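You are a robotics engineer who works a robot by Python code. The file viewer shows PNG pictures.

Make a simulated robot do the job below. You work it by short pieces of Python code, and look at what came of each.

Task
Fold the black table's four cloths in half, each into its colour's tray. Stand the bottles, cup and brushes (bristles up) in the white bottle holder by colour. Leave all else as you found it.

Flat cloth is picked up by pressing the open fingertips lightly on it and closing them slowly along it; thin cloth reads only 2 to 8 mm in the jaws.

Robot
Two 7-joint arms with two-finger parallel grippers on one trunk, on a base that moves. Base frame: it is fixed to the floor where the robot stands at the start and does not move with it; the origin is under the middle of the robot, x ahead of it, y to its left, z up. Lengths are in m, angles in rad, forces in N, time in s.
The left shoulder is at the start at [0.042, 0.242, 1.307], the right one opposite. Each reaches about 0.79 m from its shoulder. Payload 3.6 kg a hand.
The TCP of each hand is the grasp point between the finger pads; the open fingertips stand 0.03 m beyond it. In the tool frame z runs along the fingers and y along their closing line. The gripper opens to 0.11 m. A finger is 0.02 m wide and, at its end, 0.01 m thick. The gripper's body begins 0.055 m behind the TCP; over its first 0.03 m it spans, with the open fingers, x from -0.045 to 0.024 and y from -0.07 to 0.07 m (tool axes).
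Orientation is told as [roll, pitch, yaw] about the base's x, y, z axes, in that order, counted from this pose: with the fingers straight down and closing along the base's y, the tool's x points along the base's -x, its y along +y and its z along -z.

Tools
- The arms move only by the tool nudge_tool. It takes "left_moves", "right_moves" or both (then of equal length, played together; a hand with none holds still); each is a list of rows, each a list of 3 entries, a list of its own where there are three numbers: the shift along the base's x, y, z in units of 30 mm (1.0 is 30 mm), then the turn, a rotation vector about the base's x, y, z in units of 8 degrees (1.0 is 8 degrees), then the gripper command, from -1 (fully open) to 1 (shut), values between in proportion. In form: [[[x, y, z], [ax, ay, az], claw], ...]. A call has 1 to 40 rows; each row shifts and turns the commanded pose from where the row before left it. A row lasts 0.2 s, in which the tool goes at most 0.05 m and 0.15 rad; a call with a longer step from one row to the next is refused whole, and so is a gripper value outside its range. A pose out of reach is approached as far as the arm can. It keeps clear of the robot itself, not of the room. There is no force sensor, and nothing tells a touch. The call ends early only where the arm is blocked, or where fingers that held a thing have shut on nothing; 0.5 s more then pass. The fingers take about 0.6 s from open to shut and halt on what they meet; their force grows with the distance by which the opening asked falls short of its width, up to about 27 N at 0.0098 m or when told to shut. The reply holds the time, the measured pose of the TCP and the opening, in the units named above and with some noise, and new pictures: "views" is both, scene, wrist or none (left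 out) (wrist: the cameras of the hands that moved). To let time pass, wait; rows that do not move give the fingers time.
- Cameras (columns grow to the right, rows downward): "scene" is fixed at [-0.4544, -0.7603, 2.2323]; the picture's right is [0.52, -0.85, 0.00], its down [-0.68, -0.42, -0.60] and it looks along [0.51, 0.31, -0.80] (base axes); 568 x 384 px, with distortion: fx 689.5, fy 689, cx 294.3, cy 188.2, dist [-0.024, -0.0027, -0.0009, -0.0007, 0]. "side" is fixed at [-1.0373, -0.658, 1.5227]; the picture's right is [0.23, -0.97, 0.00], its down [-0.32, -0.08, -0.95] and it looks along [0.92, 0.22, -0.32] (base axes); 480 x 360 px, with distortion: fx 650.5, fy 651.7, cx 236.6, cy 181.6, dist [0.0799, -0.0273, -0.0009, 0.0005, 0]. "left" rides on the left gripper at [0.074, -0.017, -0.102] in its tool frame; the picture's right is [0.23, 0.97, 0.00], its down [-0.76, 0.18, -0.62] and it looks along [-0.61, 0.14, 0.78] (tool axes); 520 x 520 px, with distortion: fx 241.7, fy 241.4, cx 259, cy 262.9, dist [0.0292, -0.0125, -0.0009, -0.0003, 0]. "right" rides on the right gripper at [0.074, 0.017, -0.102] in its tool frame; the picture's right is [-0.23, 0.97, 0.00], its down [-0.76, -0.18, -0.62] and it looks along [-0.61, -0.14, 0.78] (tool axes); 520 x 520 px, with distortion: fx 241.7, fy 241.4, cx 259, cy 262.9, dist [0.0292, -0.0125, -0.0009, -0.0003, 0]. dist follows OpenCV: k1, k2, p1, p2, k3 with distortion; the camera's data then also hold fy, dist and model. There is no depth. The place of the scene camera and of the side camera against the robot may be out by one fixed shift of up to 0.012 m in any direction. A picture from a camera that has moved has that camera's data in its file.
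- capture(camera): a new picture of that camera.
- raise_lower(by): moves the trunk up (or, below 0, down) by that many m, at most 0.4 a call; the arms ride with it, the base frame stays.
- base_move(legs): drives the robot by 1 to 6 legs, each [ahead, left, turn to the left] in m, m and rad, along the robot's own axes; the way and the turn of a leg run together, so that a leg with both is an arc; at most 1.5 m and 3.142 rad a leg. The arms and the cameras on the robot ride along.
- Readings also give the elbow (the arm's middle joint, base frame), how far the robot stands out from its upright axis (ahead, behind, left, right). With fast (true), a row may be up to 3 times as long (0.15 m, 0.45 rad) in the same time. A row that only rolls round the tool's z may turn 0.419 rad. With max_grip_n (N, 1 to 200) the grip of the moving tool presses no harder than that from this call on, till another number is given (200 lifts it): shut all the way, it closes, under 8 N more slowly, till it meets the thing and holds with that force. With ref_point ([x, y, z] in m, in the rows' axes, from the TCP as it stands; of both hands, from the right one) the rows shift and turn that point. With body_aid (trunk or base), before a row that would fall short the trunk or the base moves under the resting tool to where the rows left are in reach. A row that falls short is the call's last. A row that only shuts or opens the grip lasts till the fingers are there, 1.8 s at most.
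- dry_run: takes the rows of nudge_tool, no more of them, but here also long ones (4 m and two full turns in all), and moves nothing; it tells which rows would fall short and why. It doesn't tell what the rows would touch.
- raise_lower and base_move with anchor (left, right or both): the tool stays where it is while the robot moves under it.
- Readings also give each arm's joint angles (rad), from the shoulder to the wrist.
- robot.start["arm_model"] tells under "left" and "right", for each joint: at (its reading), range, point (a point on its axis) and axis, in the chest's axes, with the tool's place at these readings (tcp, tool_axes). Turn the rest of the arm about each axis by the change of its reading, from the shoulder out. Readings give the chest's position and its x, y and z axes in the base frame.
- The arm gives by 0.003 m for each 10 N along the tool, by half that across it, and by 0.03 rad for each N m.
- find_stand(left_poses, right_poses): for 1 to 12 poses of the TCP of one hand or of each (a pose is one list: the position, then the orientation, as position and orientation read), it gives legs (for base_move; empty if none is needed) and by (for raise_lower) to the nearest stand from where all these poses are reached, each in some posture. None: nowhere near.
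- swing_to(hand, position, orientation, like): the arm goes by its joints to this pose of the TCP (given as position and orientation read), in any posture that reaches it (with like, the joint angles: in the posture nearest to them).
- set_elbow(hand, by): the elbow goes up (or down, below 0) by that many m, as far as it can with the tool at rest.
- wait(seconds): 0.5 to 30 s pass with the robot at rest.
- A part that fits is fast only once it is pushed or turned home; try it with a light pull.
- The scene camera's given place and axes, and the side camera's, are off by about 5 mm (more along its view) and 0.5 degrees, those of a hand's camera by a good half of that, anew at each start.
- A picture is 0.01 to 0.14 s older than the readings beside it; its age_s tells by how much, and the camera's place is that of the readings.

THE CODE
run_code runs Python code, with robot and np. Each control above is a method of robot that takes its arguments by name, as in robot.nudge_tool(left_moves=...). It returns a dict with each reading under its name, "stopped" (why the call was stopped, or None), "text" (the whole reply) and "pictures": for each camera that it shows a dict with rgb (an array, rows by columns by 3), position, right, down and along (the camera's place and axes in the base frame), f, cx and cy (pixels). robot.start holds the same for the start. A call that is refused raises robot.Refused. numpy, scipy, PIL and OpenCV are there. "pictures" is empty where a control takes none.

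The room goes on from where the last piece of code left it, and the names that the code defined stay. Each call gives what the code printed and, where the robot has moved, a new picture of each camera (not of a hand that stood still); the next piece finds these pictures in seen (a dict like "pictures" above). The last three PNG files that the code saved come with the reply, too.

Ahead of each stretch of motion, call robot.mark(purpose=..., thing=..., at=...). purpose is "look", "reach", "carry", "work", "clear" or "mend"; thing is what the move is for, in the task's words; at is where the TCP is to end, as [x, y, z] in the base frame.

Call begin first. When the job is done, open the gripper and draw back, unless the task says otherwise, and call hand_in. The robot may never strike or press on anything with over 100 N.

Request:
begin()

```text
The code runs in /workdir/runs/start0.
time: 0.0
left_position: [0.4098, -0.0247, 1.0924]
left_orientation: [0.0, 0.0, -0.007]
left_opening: 0.11
left_joint angles: [1.309, 0.112, -1.274, 1.63, 2.108, -2.32, 2.274]
left_elbow: [0.3421, 0.249, 1.216]
right_position: [0.1707, -0.5744, 1.0244]
right_orientation: [-0.002, 0.007, 0.005]
right_opening: 0.11
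right_joint angles: [1.208, 0.178, 1.674, 2.023, 1.216, 2.136, 0.206]
right_elbow: [0.3159, -0.3249, 1.181]
trunk travel left (down, up): [-0.422, 0.341]
robot x, y, heading: [-0.0014, -0.0033, -0.0]
stands out: [0.47, 0.27, 0.31, 0.64]
chest position: [0.0225, -0.0004, 1.3083]
chest axes: [[0.9981, 0.0, -0.061], [0.0, 1.0, 0.0002], [0.061, -0.0002, 0.9981]]
at 0 s; pictures: scene, right, left, side
```

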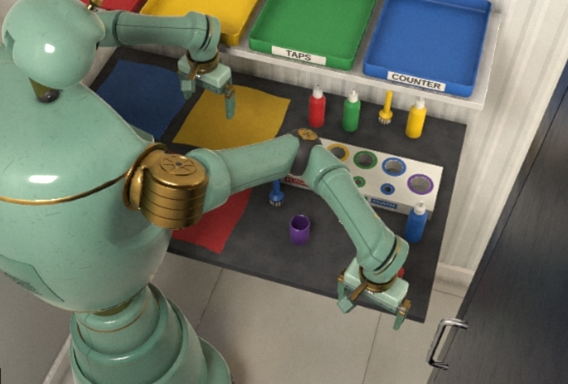

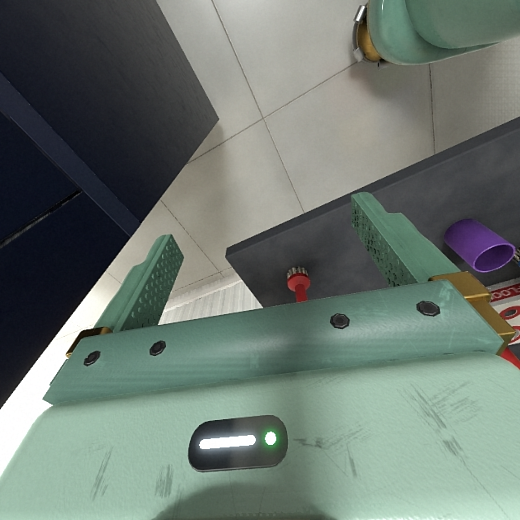

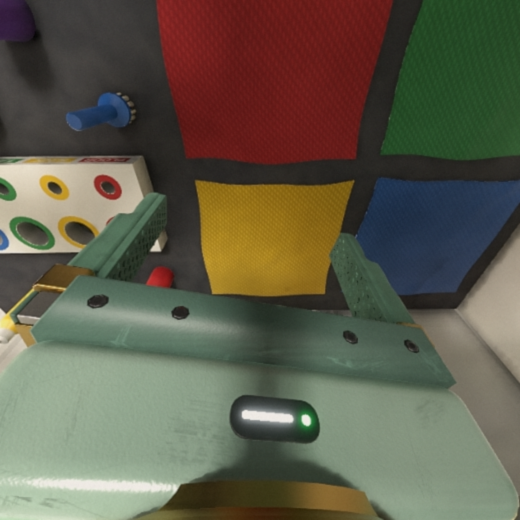

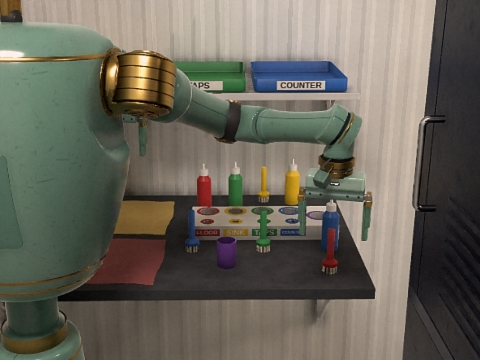

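```python
import numpy as np, cv2
from PIL import Image
s=robot.start
for k,v in s.items():
    if k!='pictures': print(k, v if k!='text' else '')
for k,p in s['pictures'].items():
    print(k,{a:(b if a!='rgb' else b.shape) for a,b in p.items()})
def up(p,name,sc=3,box=None):
    im=Image.fromarray(p['rgb'] if isinstance(p,dict) else p)
    if box: im=im.crop(box)
    im=im.resize((int(im.width*sc),int(im.height*sc)),Image.BICUBIC); im.save(name)
up(s['pictures']['scene'],'scene.png',3)
up(s['pictures']['side'],'side.png',3)
up(s['pictures']['left'],'left.png',2.5)
```

```text
stopped None
text 
time 0.0
left_position [0.4098, -0.0247, 1.0924]
left_orientation [0.0, 0.0, -0.007]
left_opening 0.11
left_joint angles [1.309, 0.112, -1.274, 1.63, 2.108, -2.32, 2.274]
left_elbow [0.3421, 0.249, 1.216]
right_position [0.1707, -0.5744, 1.0244]
right_orientation [-0.002, 0.007, 0.005]
right_opening 0.11
right_joint angles [1.208, 0.178, 1.674, 2.023, 1.216, 2.136, 0.206]
right_elbow [0.3159, -0.3249, 1.181]
trunk travel left (down, up) [-0.422, 0.341]
robot x, y, heading [-0.0014, -0.0033, -0.0]
stands out [0.47, 0.27, 0.31, 0.64]
chest position [0.0225, -0.0004, 1.3083]
chest axes [[0.9981, 0.0, -0.061], [0.0, 1.0, 0.0002], [0.061, -0.0002, 0.9981]]
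arm_model {'left': {'at': [1.30935, 0.1124, -1.27426, 1.62926, 2.10888, -2.31989, 2.27434], 'range': [[-1.15192, 2.96706], [-0.40143, 2.56563], [-2.56563, 2.56563], [0.03491, 2.51327], [-2.86234, 2.86234], [-2.86234, 2.86234], [-3.00197, 3.00197]], 'point': [[0.0194, 0.1739, 0.0002], [0.0194, 0.242, 0.0002], [0.1093, 0.2524, -0.0238], [0.3242, 0.2492, -0.0724], [0.3637, 0.1628, -0.0546], [0.3877, -0.0243, -0.0018], [0.3911, -0.0243, -0.0567]], 'axis': [[0.0, -1.0, 0.0002], [0.2581, 0.0002, 0.9661], [-0.96, -0.112, 0.2565], [-0.2152, -0.2906, -0.9323], [-0.1225, 0.9552, -0.2694], [-0.6862, 0.5649, 0.4583], [-0.0615, 0.001, 0.9981]], 'slides': [False, False, False, False, False, False, False], 'tcp': [0.3994, -0.0244, -0.1915], 'tool_axes': [[-0.9981, 0.0065, -0.0615], [0.0065, 1.0, -0.0006], [0.0615, -0.001, -0.9981]]}, 'right': {'at': [1.20829, 0.17767, 1.67412, 2.02284, 1.2158, 2.13628, 0.20595], 'range': [[-1.15192, 2.96706], [-0.40143, 2.56563], [-2.56563, 2.56563], [0.03491, 2.51327], [-2.86234, 2.86234], [-2.86234, 2.86234], [-3.00197, 3.00197]], 'point': [[0.0194, -0.1734, 0.0003], [0.0194, -0.2415, 0.0003], [0.1056, -0.258, -0.0323], [0.3007, -0.3252, -0.1095], [0.2686, -0.4163, -0.1079], [0.1545, -0.5737, -0.084], [0.1575, -0.5738, -0.139]], 'axis': [[0.0, -1.0, 0.0002], [-0.3542, -0.0002, -0.9352], [0.9205, -0.1768, -0.3486], [-0.3353, 0.1014, -0.9367], [-0.5828, -0.8035, 0.1216], [0.2086, -0.8477, -0.4877], [0.0547, -0.0021, -0.9985]], 'slides': [False, False, False, False, False, False, False], 'tcp': [0.1649, -0.5741, -0.2738], 'tool_axes': [[-0.9985, -0.0055, -0.0546], [-0.0054, 1.0, -0.0024], [0.0547, -0.0021, -0.9985]]}}
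scene {'position': array([-0.4544, -0.7603,  2.2323]), 'right': array([ 0.5203, -0.854 ,  0.    ]), 'down': array([-0.6824, -0.4158, -0.6013]), 'along': array([ 0.5135,  0.3128, -0.799 ]), 'f': 689.5, 'cx': 294.3, 'cy': 188.2, 'fy': 689.0, 'dist': array([-0.024 , -0.0027, -0.0009, -0.0007,  0.    ]), 'model': 'radial', 'age_s': 0.017, 'rgb': (384, 568, 3)}
right {'position': array([ 0.0977, -0.5575,  1.1281]), 'right': array([ 0.2215,  0.9752, -0.003 ]), 'down': array([ 0.7665, -0.1722,  0.6187]), 'along': array([ 0.6028, -0.1393, -0.7856]), 'f': 241.7, 'cx': 259.0, 'cy': 262.9, 'fy': 241.4, 'dist': array([ 0.0292, -0.0125, -0.0009, -0.0003,  0.    ]), 'model': 'radial', 'age_s': 0.041, 'rgb': (520, 520, 3)}
left {'position': array([ 0.3358, -0.0411,  1.1956]), 'right': array([-2.213e-01,  9.752e-01, -6.000e-04]), 'down': array([0.7622, 0.1733, 0.6236]), 'along': array([ 0.6082,  0.1376, -0.7817]), 'f': 241.7, 'cx': 259.0, 'cy': 262.9, 'fy': 241.4, 'dist': array([ 0.0292, -0.0125, -0.0009, -0.0003,  0.    ]), 'model': 'radial', 'age_s': 0.041, 'rgb': (520, 520, 3)}
side {'position': array([-1.0373, -0.658 ,  1.5227]), 'right': array([ 0.2331, -0.9725,  0.    ]), 'down': array([-0.3154, -0.0756, -0.9459]), 'along': array([ 0.9199,  0.2205, -0.3243]), 'f': 650.5, 'cx': 236.6, 'cy': 181.6, 'fy': 651.7, 'dist': array([ 0.0799, -0.0273, -0.0009,  0.0005,  0.    ]), 'model': 'radial', 'age_s': 0.039, 'rgb': (360, 480, 3)}
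at 0 s; pictures: scene.png, side.png, left.png
```

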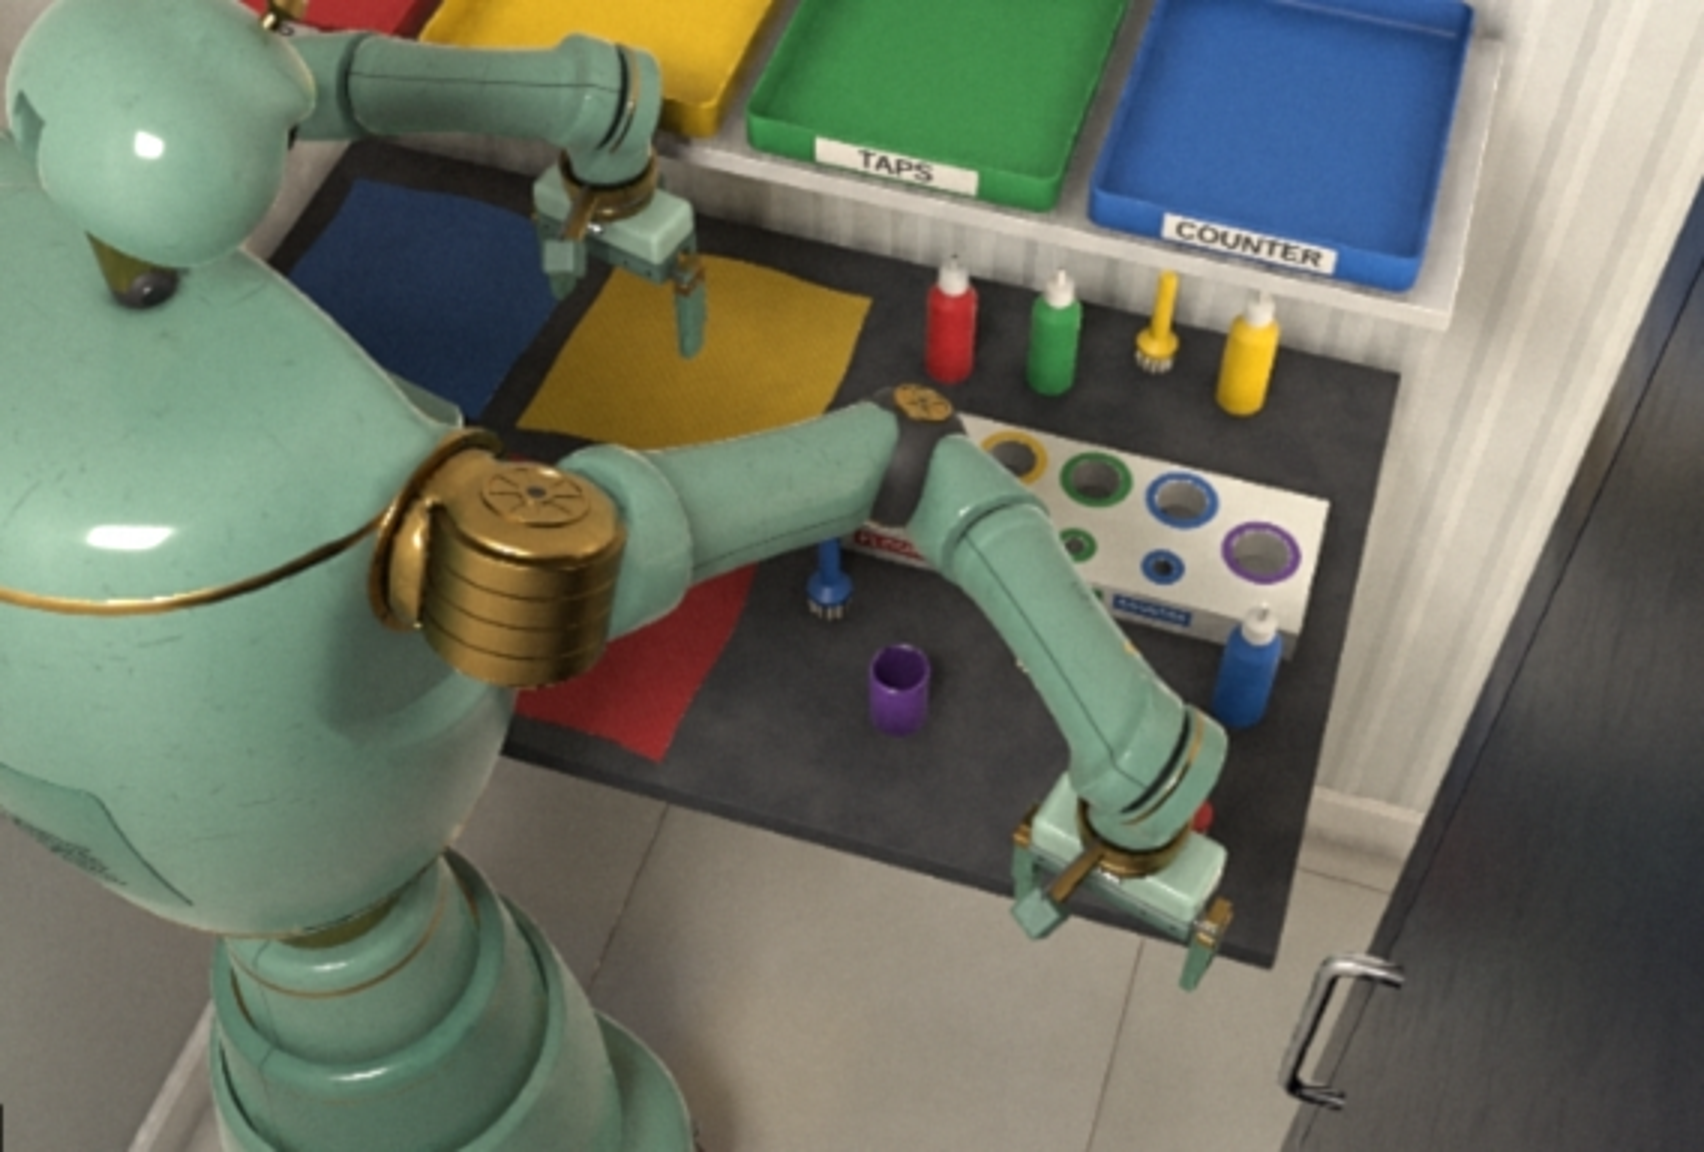

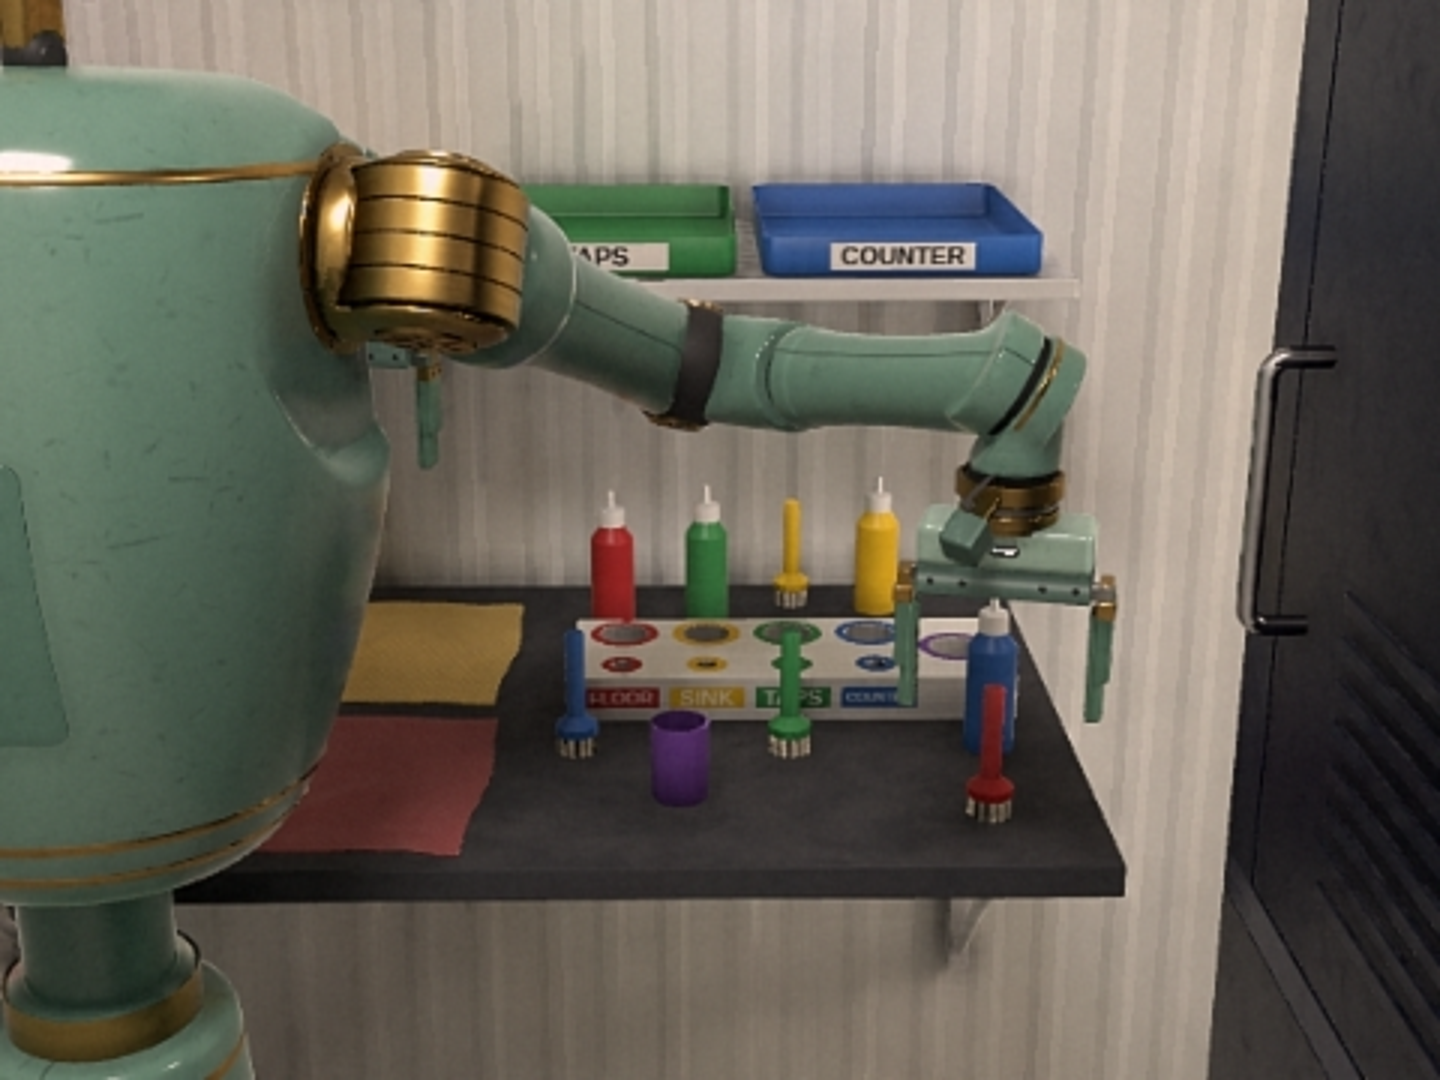

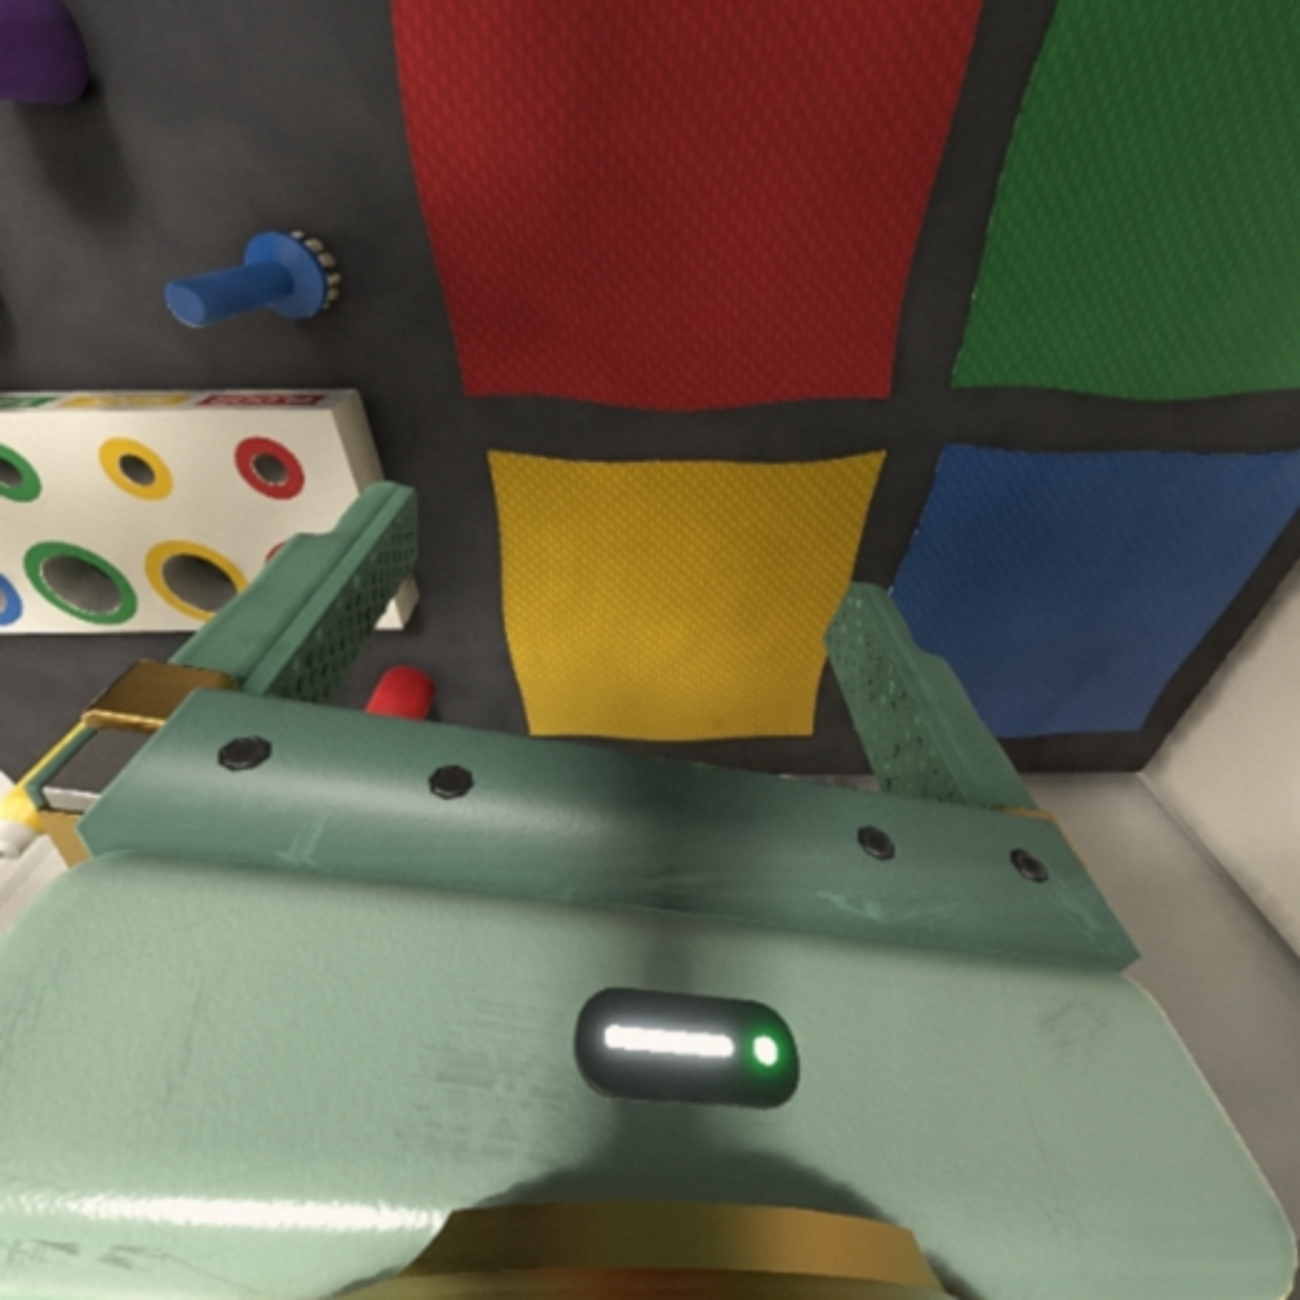

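```python
def K(p): return np.array([[p['f'],0,p['cx']],[0,p.get('fy',p['f']),p['cy']],[0,0,1.]])
def Rm(p):
    R=np.array([p['right'],p['down'],p['along']],float)
    U,_,Vt=np.linalg.svd(R); return U@Vt
def ray(p,u,v):
    n=cv2.undistortPoints(np.array([[[u,v]]],float),K(p),np.array(p['dist'],float))[0,0]
    d=Rm(p).T@np.array([n[0],n[1],1.]); return np.array(p['position'],float),d/np.linalg.norm(d)
def onz(p,u,v,z):
    o,d=ray(p,u,v); return o+d*(z-o[2])/d[2]
def proj(p,X):
    X=np.atleast_2d(np.array(X,float)); Xc=(X-p['position'])@Rm(p).T
    uv,_=cv2.projectPoints(Xc,np.zeros(3),np.zeros(3),K(p),np.array(p['dist'],float)); return uv[:,0,:]
def tri(*obs):
    A=np.zeros((3,3));b=np.zeros(3);rs=[]
    for p,u,v in obs:
        o,d=ray(p,u,v);M=np.eye(3)-np.outer(d,d);A+=M;b+=M@o;rs.append((o,M))
    X=np.linalg.solve(A,b); return X,[round(float(np.linalg.norm(M@(X-o))),4) for o,M in rs]
np.set_printoptions(precision=4,suppress=True,linewidth=160)
def avg(cam,n=6):
    ps=[robot.capture(camera=cam)['pictures'][cam] for i in range(n)]
    p=dict(ps[-1]); p['rgb']=np.mean([q['rgb'].astype(float) for q in ps],0).round().astype(np.uint8); return p
S0=avg('scene');D0=avg('side');L0=avg('left');R0=avg('right')
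def c3(x,y,sc=3): return ((x+.5)/sc-.5,(y+.5)/sc-.5)
def T(s=None,d=None,l=None,r=None):
    o=[]
    if s:o.append((S0,*c3(*s)))
    if d:o.append((D0,*c3(*d)))
    if l:o.append((L0,*c3(*l,2.5)))
    if r:o.append((R0,*r))
    return tri(*o)
print('table FR',T(s=(1276,950),d=(1126,868),r=(226,254)))
print('yellow far right',T(s=(872,297),d=(523,604),l=(531,735)))
print('yellow near left',T(s=(517,427),l=(886,451)))
print('yellow near right',T(d=(497,703),l=(489,451)))
print('red near right',T(s=(660,759),d=(459,854)))
print('red far right',T(d=(498,719),l=(467,395)))
print('blue far left',T(s=(356,180),l=(1139,729)))
print('table back left',T(s=(355,141),l=(1142,771)))
print('holder yellow big',T(s=(1013,457),d=(706,633),l=(196,580)))
print('holder green big',T(s=(1096,479),d=(787,632),l=(80,583)))
print('holder blue big',T(s=(1182,501),d=(869,632)))
print('holder purple',T(s=(1261,552),d=(955,645)))
print('red small',T(d=(621,664),l=(270,467)))
print('yellow small',T(d=(706,664),l=(136,468)))
print('blue small',T(s=(1163,567),d=(875,662)))
print('blue brush top',T(d=(574,631),l=(187,303)))
print('yel brush top',T(s=(1168,275),d=(792,501)))
print('red bottle tip',T(s=(955,258),d=(611,491)))
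print('green bottle tip',T(s=(1062,270),d=(707,486)))
print('yel bottle tip',T(s=(1265,288),d=(881,478)))
print('blue bottle tip',T(s=(1265,604),d=(996,598)))
print('cup top',T(s=(899,665),d=(680,720)))
print('shelf FR',T(s=(1449,315),d=(1079,281)))
print('counter label',T(s=(1249,245),d=(903,256)))
print('counter label L top',T(s=(1165,213),d=(831,243)))
print('counter label R top',T(s=(1337,251),d=(975,243)))
print('taps label R top',T(s=(978,172),d=(668,243)))
up(S0,'a.png',6,(270,70,480,260));up(D0,'b.png',7,(170,150,370,290));up(R0,'c.png',2.5)
```

```text
table FR (array([ 0.2943, -0.6524,  0.8296]), [0.0049, 0.0032, 0.0045])
yellow far right (array([ 0.7035, -0.0489,  0.8401]), [0.0063, 0.0078, 0.0102])
yellow near left (array([0.4374, 0.1607, 0.7898]), [0.0145, 0.0145])
yellow near right (array([ 0.4839, -0.102 ,  0.8251]), [0.0057, 0.0057])
red near right (array([ 0.1891, -0.1661,  0.8332]), [0.0048, 0.0048])
red far right (array([ 0.4535, -0.115 ,  0.8246]), [0.0071, 0.0071])
blue far left (array([0.678 , 0.5891, 0.715 ]), [0.0081, 0.0081])
table back left (array([0.714 , 0.6108, 0.7361]), [0.012, 0.012])
holder yellow big (array([ 0.5822, -0.264 ,  0.8709]), [0.005, 0.0039, 0.0068])
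holder green big (array([ 0.6009, -0.335 ,  0.8696]), [0.0061, 0.0031, 0.0069])
holder blue big (array([ 0.6089, -0.4093,  0.8716]), [0.0024, 0.0024])
holder purple (array([ 0.5938, -0.4894,  0.8723]), [0.0022, 0.0022])
red small (array([ 0.5028, -0.2111,  0.8667]), [0.0052, 0.0052])
yellow small (array([ 0.5208, -0.2831,  0.8661]), [0.0043, 0.0043])
blue small (array([ 0.5379, -0.4266,  0.8721]), [0.0018, 0.0018])
blue brush top (array([ 0.4106, -0.1974,  0.9311]), [0.0043, 0.0043])
yel brush top (array([ 0.7812, -0.3024,  0.9358]), [0.0028, 0.0028])
red bottle tip (array([ 0.6737, -0.1473,  0.9674]), [0.0024, 0.0024])
green bottle tip (array([ 0.7082, -0.2334,  0.9683]), [0.0025, 0.0025])
yel bottle tip (array([ 0.7821, -0.3907,  0.9655]), [0.0027, 0.0027])
blue bottle tip (array([ 0.481 , -0.532 ,  0.9618]), [0.003, 0.003])
cup top (array([ 0.3277, -0.3018,  0.8955]), [0.0041, 0.0041])
shelf FR (array([ 0.5916, -0.5786,  1.2043]), [0.0016, 0.0016])
counter label (array([ 0.5614, -0.4375,  1.2246]), [0.0005, 0.0005])
counter label L top (array([ 0.5486, -0.3786,  1.2354]), [0.0012, 0.0012])
counter label R top (array([ 0.5774, -0.4945,  1.2347]), [0.0004, 0.0004])
taps label R top (array([ 0.5169, -0.2477,  1.2357]), [0.0014, 0.0014])
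at 0 s; pictures: a.png, b.png, c.png
```

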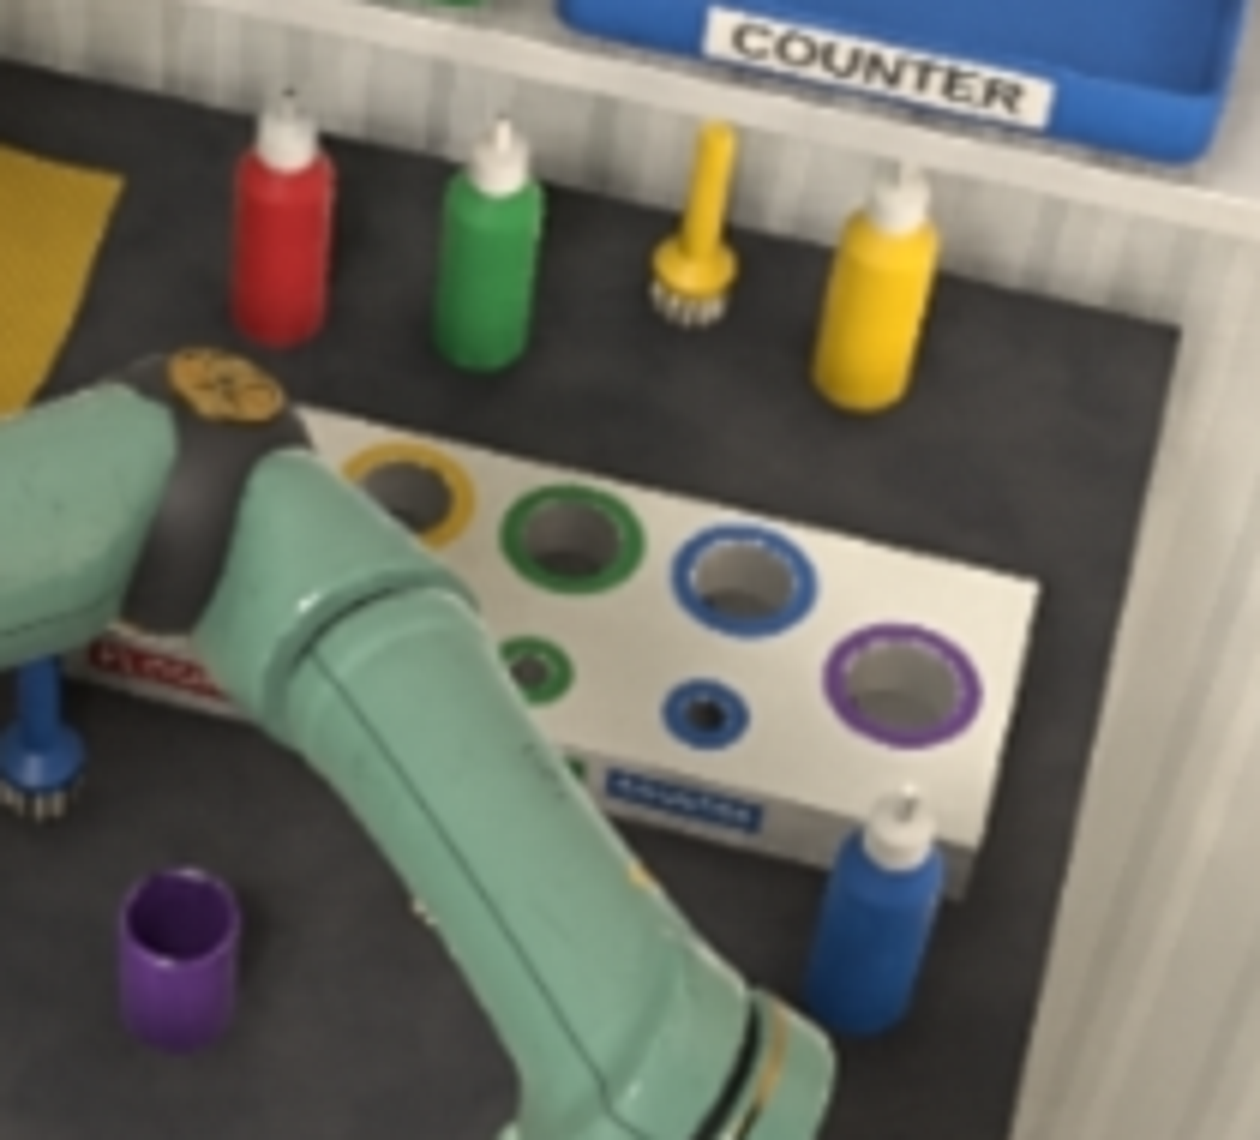

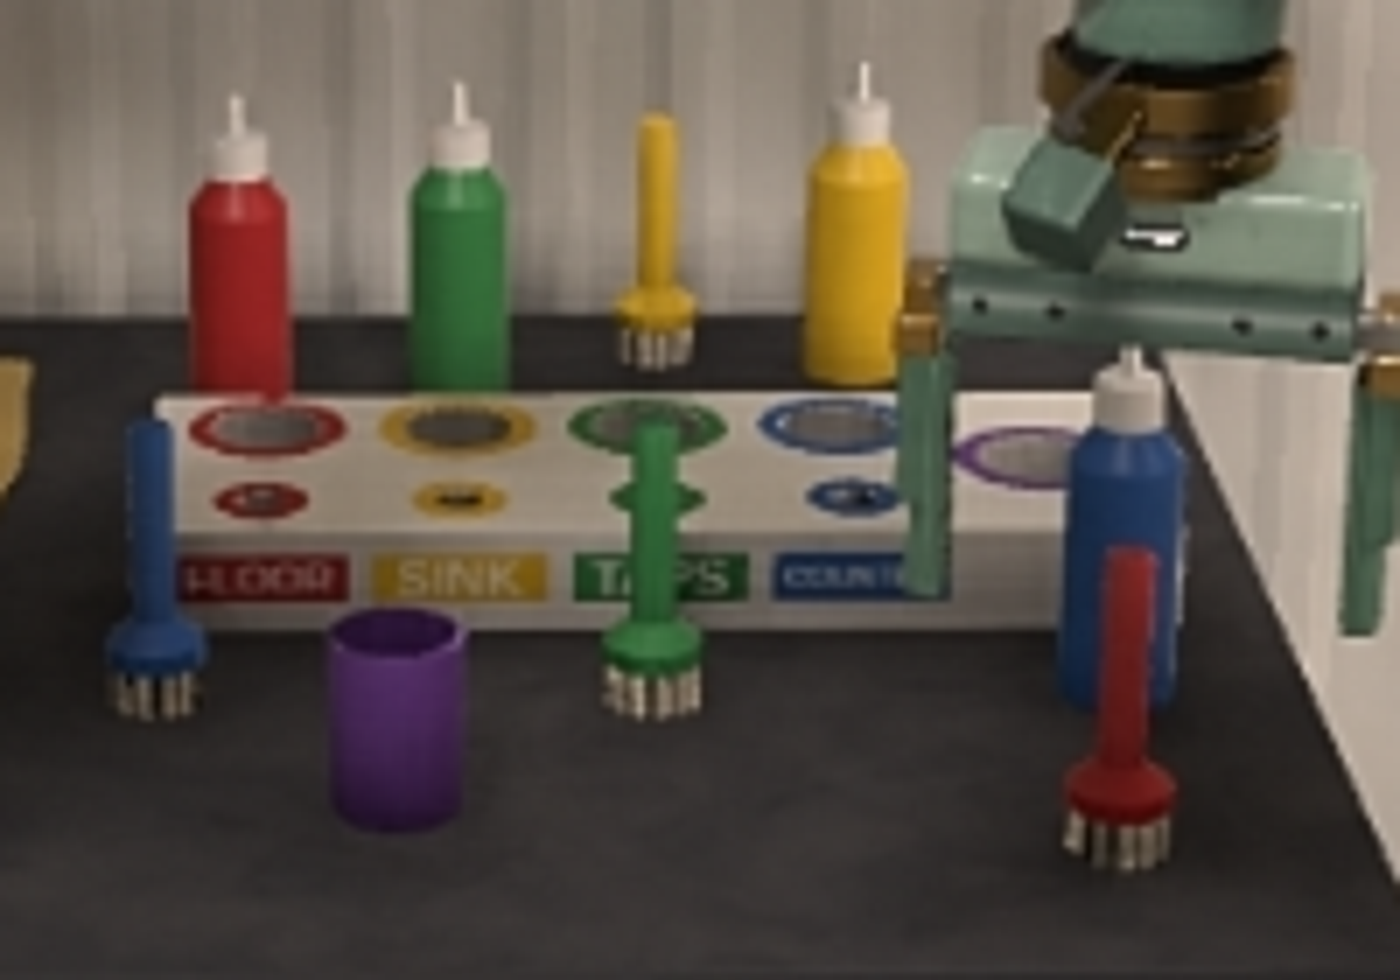

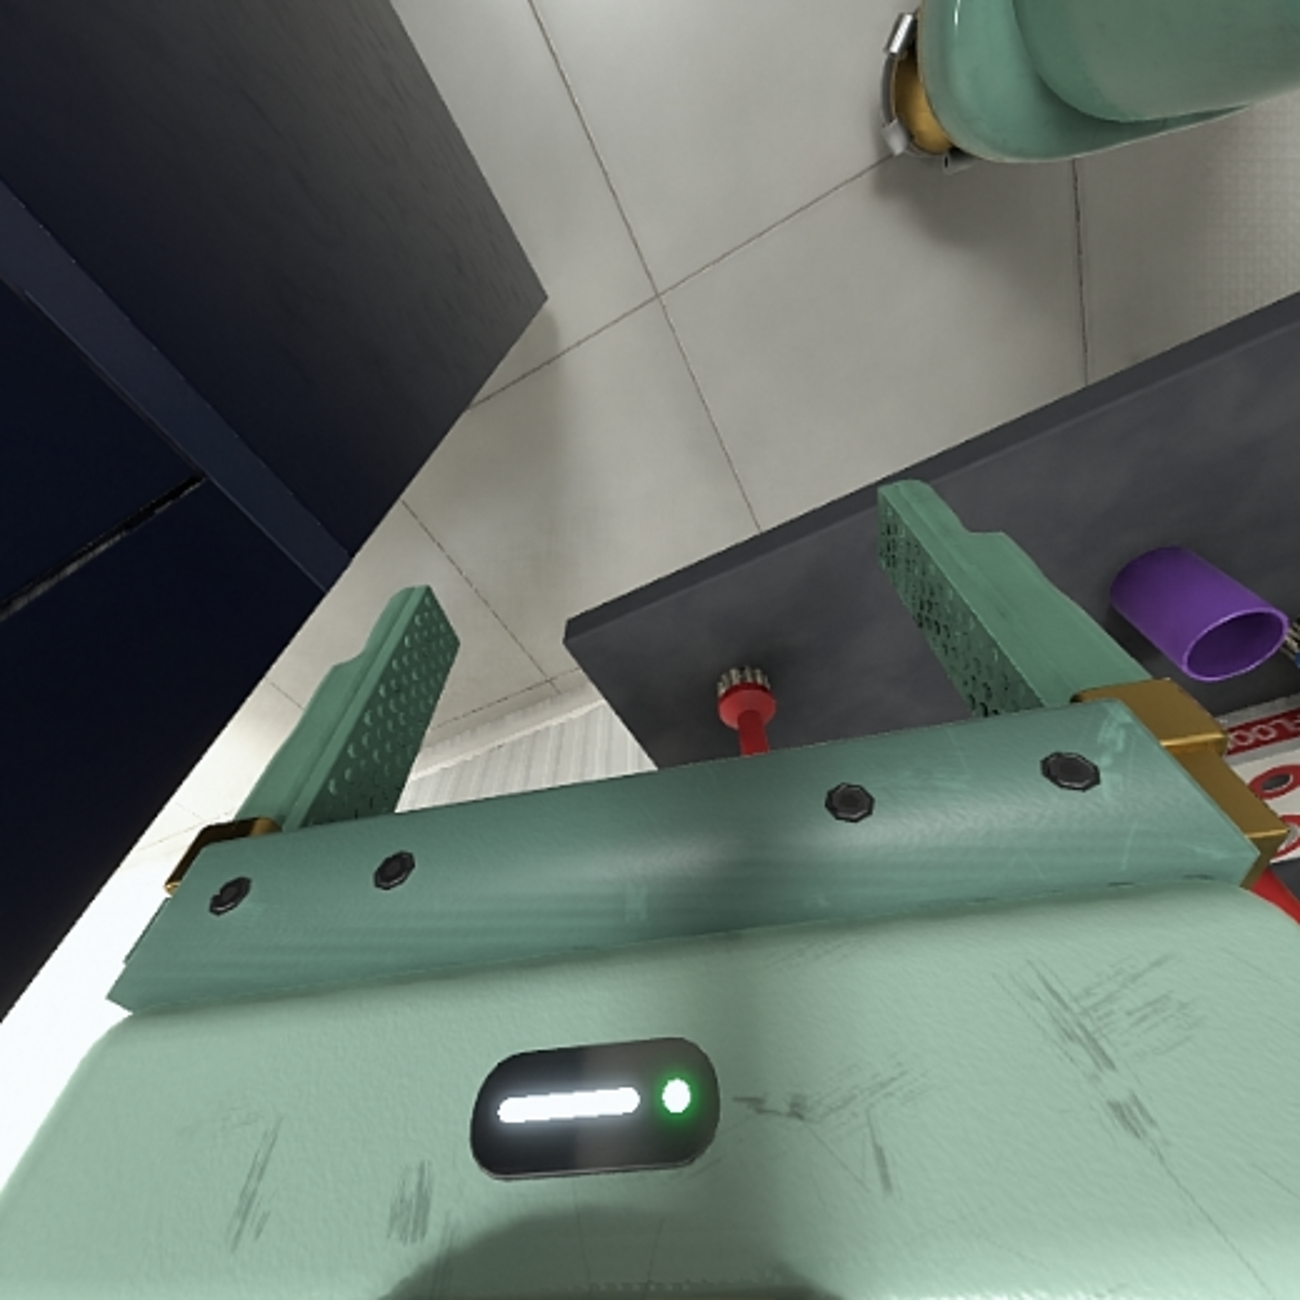

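```python
TH=np.radians(13.5)
def A2B(a,b,z=None):
    x=a*np.cos(TH)-b*np.sin(TH);y=a*np.sin(TH)+b*np.cos(TH)
    return np.array([x,y,z]) if z is not None else np.array([x,y])
def B2A(X):
    X=np.array(X,float);o=X.copy();o[...,0]=X[...,0]*np.cos(TH)+X[...,1]*np.sin(TH);o[...,1]=-X[...,0]*np.sin(TH)+X[...,1]*np.cos(TH);return o
def ortho(p,z,ar,br,res=0.001,name=None,grid=0.05):
    aa=np.arange(ar[1],ar[0],-res);bb=np.arange(br[1],br[0],-res)
    Bm,Am=np.meshgrid(bb,aa);X=np.stack([Am*np.cos(TH)-Bm*np.sin(TH),Am*np.sin(TH)+Bm*np.cos(TH),np.full(Am.shape,z)],-1).reshape(-1,3)
    Xc=(X-p['position'])@Rm(p).T; zz=np.maximum(Xc[:,2],1e-3);x=Xc[:,0]/zz;y=Xc[:,1]/zz;r2=x*x+y*y
    k1,k2,p1,p2,k3=p['dist'];f=1+k1*r2+k2*r2*r2
    u=p['f']*(x*f+2*p1*x*y+p2*(r2+2*x*x))+p['cx'];v=p['fy']*(y*f+p1*(r2+2*y*y)+2*p2*x*y)+p['cy']
    bad=(Xc[:,2]<0.01)|(r2>2.8);u[bad]=-10
    im=cv2.remap(p['rgb'],u.reshape(Am.shape).astype(np.float32),v.reshape(Am.shape).astype(np.float32),cv2.INTER_CUBIC)
    raw=im.copy()
    if grid:
        ov=im.copy()
        for a in np.arange(np.ceil(ar[0]/grid)*grid,ar[1],grid):
            r=int(round((ar[1]-a)/res));cv2.line(ov,(0,r),(im.shape[1],r),(0,255,255),1)
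        for b in np.arange(np.ceil(br[0]/grid)*grid,br[1],grid):
            c=int(round((br[1]-b)/res));cv2.line(ov,(c,0),(c,im.shape[0]),(0,255,255),1)
        im=cv2.addWeighted(im,.7,ov,.3,0)
        for a in np.arange(np.ceil(ar[0]/grid)*grid,ar[1],grid):
            r=int(round((ar[1]-a)/res));cv2.putText(im,'%.2f'%a,(2,r-2),0,.4,(255,255,0),1)
        for b in np.arange(np.ceil(br[0]/grid)*grid,br[1],grid):
            c=int(round((br[1]-b)/res));cv2.putText(im,'%.2f'%b,(c+1,12),0,.4,(255,255,0),1)
    if name: Image.fromarray(im).save(name)
    return im if grid else raw
ortho(L0,0.828,(0.05,0.85),(-0.75,0.6),name='a.png');ortho(S0,0.828,(0.05,0.85),(-0.75,0.6),name='b.png');ortho(S0,1.243,(0.3,0.85),(-0.75,0.6),name='c.png');
```

```text
at 0 s; pictures: a.png, b.png, c.png
```

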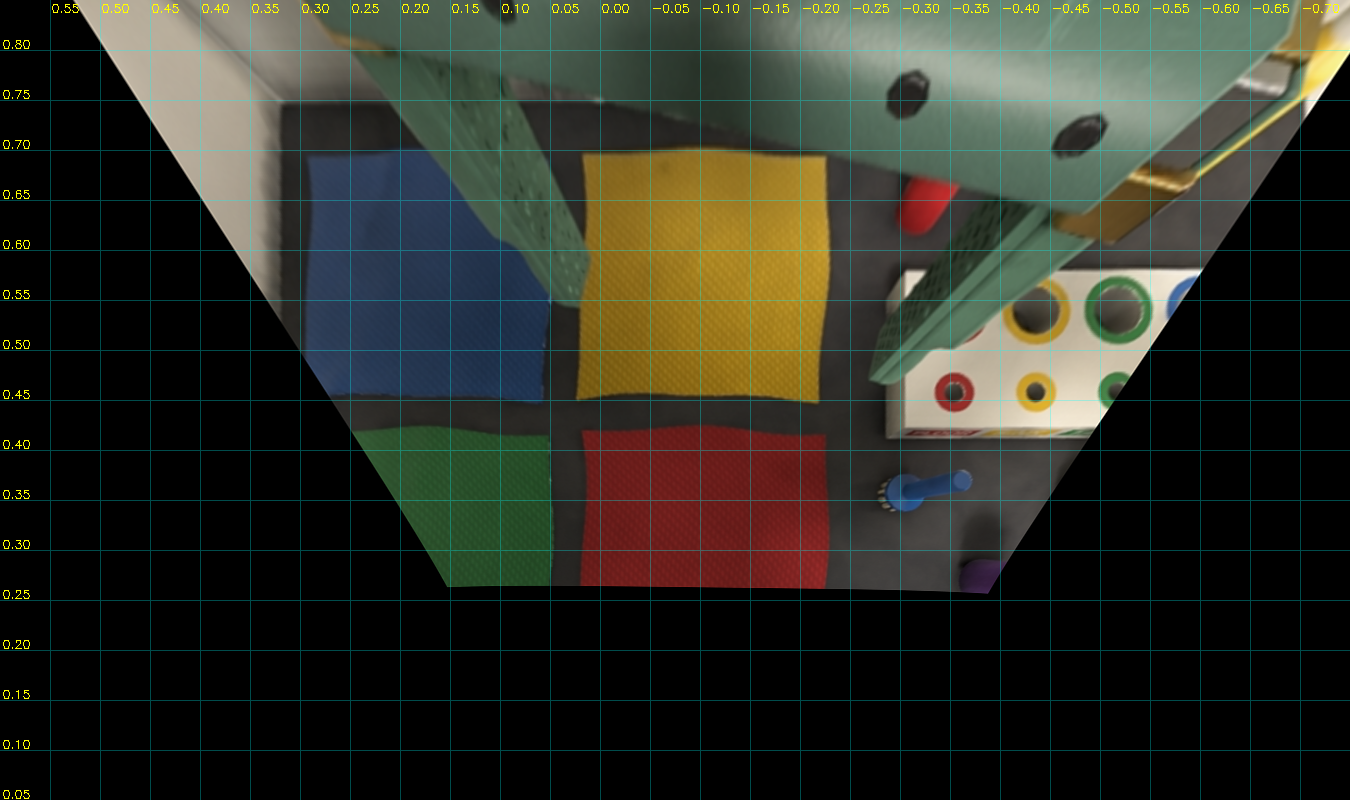

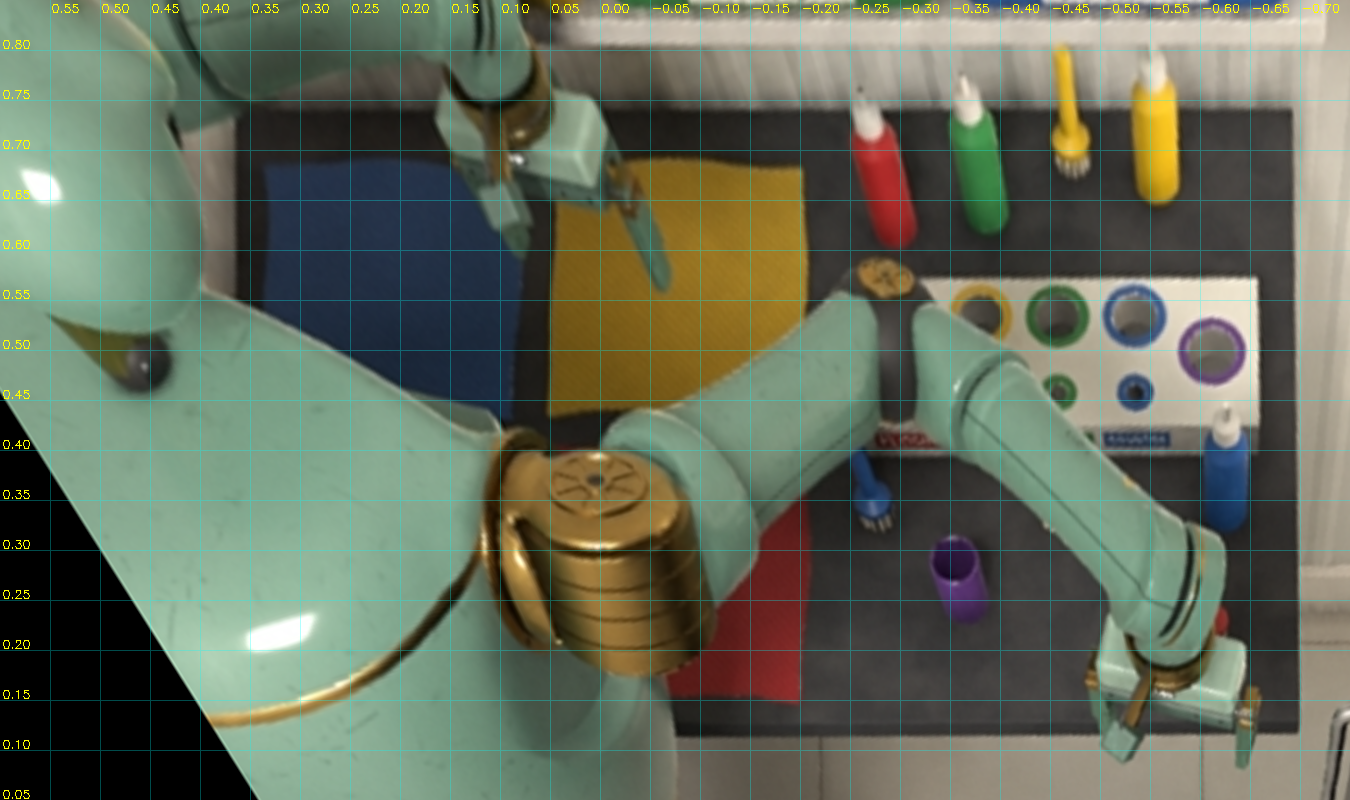

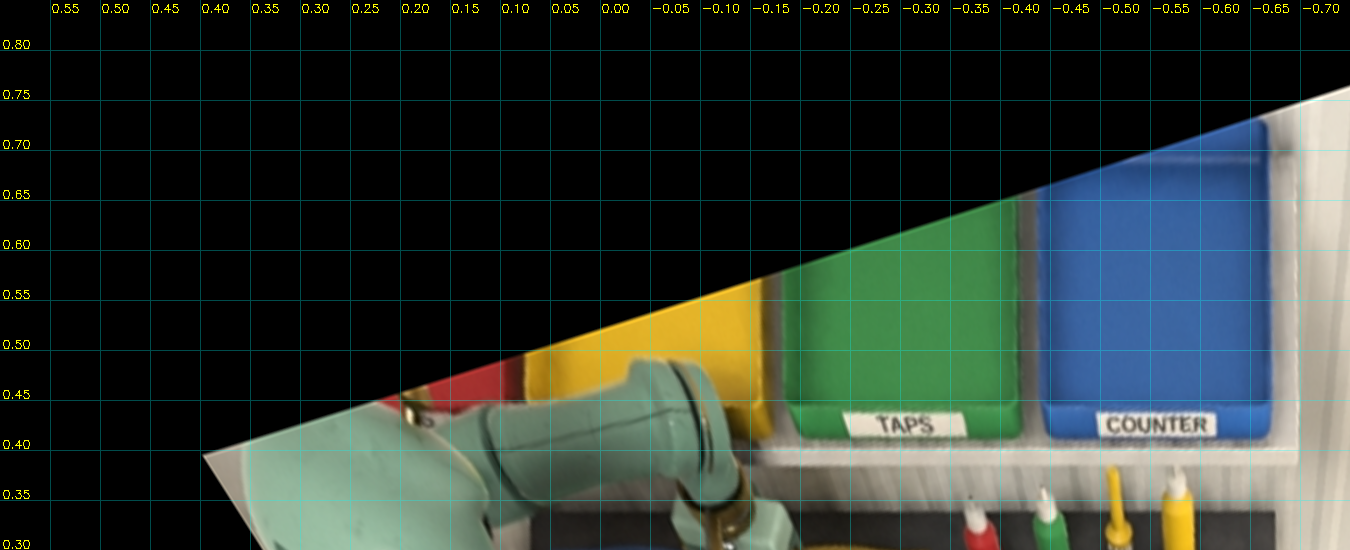

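```python
def crop(p,box,sc,name,pts=None,step=10,gain=1.0):
    rgb=p['rgb'] if isinstance(p,dict) else p
    x0,y0,x1,y1=box
    M=np.array([[sc,0,-x0*sc],[0,sc,-y0*sc]],float)
    im=cv2.warpAffine(rgb,M,(int((x1-x0)*sc),int((y1-y0)*sc)),flags=cv2.INTER_CUBIC)
    if gain!=1: im=(255*(im/255.)**(1/gain)).astype(np.uint8)
    if step:
        for x in range(int(np.ceil(x0/step)*step),int(x1),step):
            c=int((x-x0)*sc);cv2.line(im,(c,0),(c,8),(255,255,0),1);cv2.putText(im,str(x),(c+1,20),0,.38,(255,255,0),1)
        for y in range(int(np.ceil(y0/step)*step),int(y1),step):
            r=int((y-y0)*sc);cv2.line(im,(0,r),(8,r),(255,255,0),1);cv2.putText(im,str(y),(9,r+4),0,.38,(255,255,0),1)
    if pts is not None:
        for u,v in np.atleast_2d(pts):
            cv2.circle(im,(int(round((u-x0)*sc*4)),int(round((v-y0)*sc*4))),8,(0,255,255),-1,cv2.LINE_AA,2)
    Image.fromarray(im).save(name)
def toolR(o):
    from scipy.spatial.transform import Rotation as Ro
    return Ro.from_euler('xyz',o).as_matrix()@np.diag([-1,1,-1.])
def tips(pos,o,op=0.11):
    R=toolR(o);return np.array([np.array(pos)+R@np.array([x,sg*(op/2+y),0.03]) for sg in(-1,1) for x in(-.01,.01) for y in (0,.01)])
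tl=tips(s['left_position'],s['left_orientation']);tr=tips(s['right_position'],s['right_orientation'])
crop(S0,(160,40,260,130),10,'a.png',proj(S0,tl));crop(S0,(320,250,430,345),10,'b.png',proj(S0,tr));crop(D0,(120,110,390,260),5,'c.png',proj(D0,np.r_[tl,tr]))
```

```text
at 0 s; pictures: a.png, b.png, c.png
```

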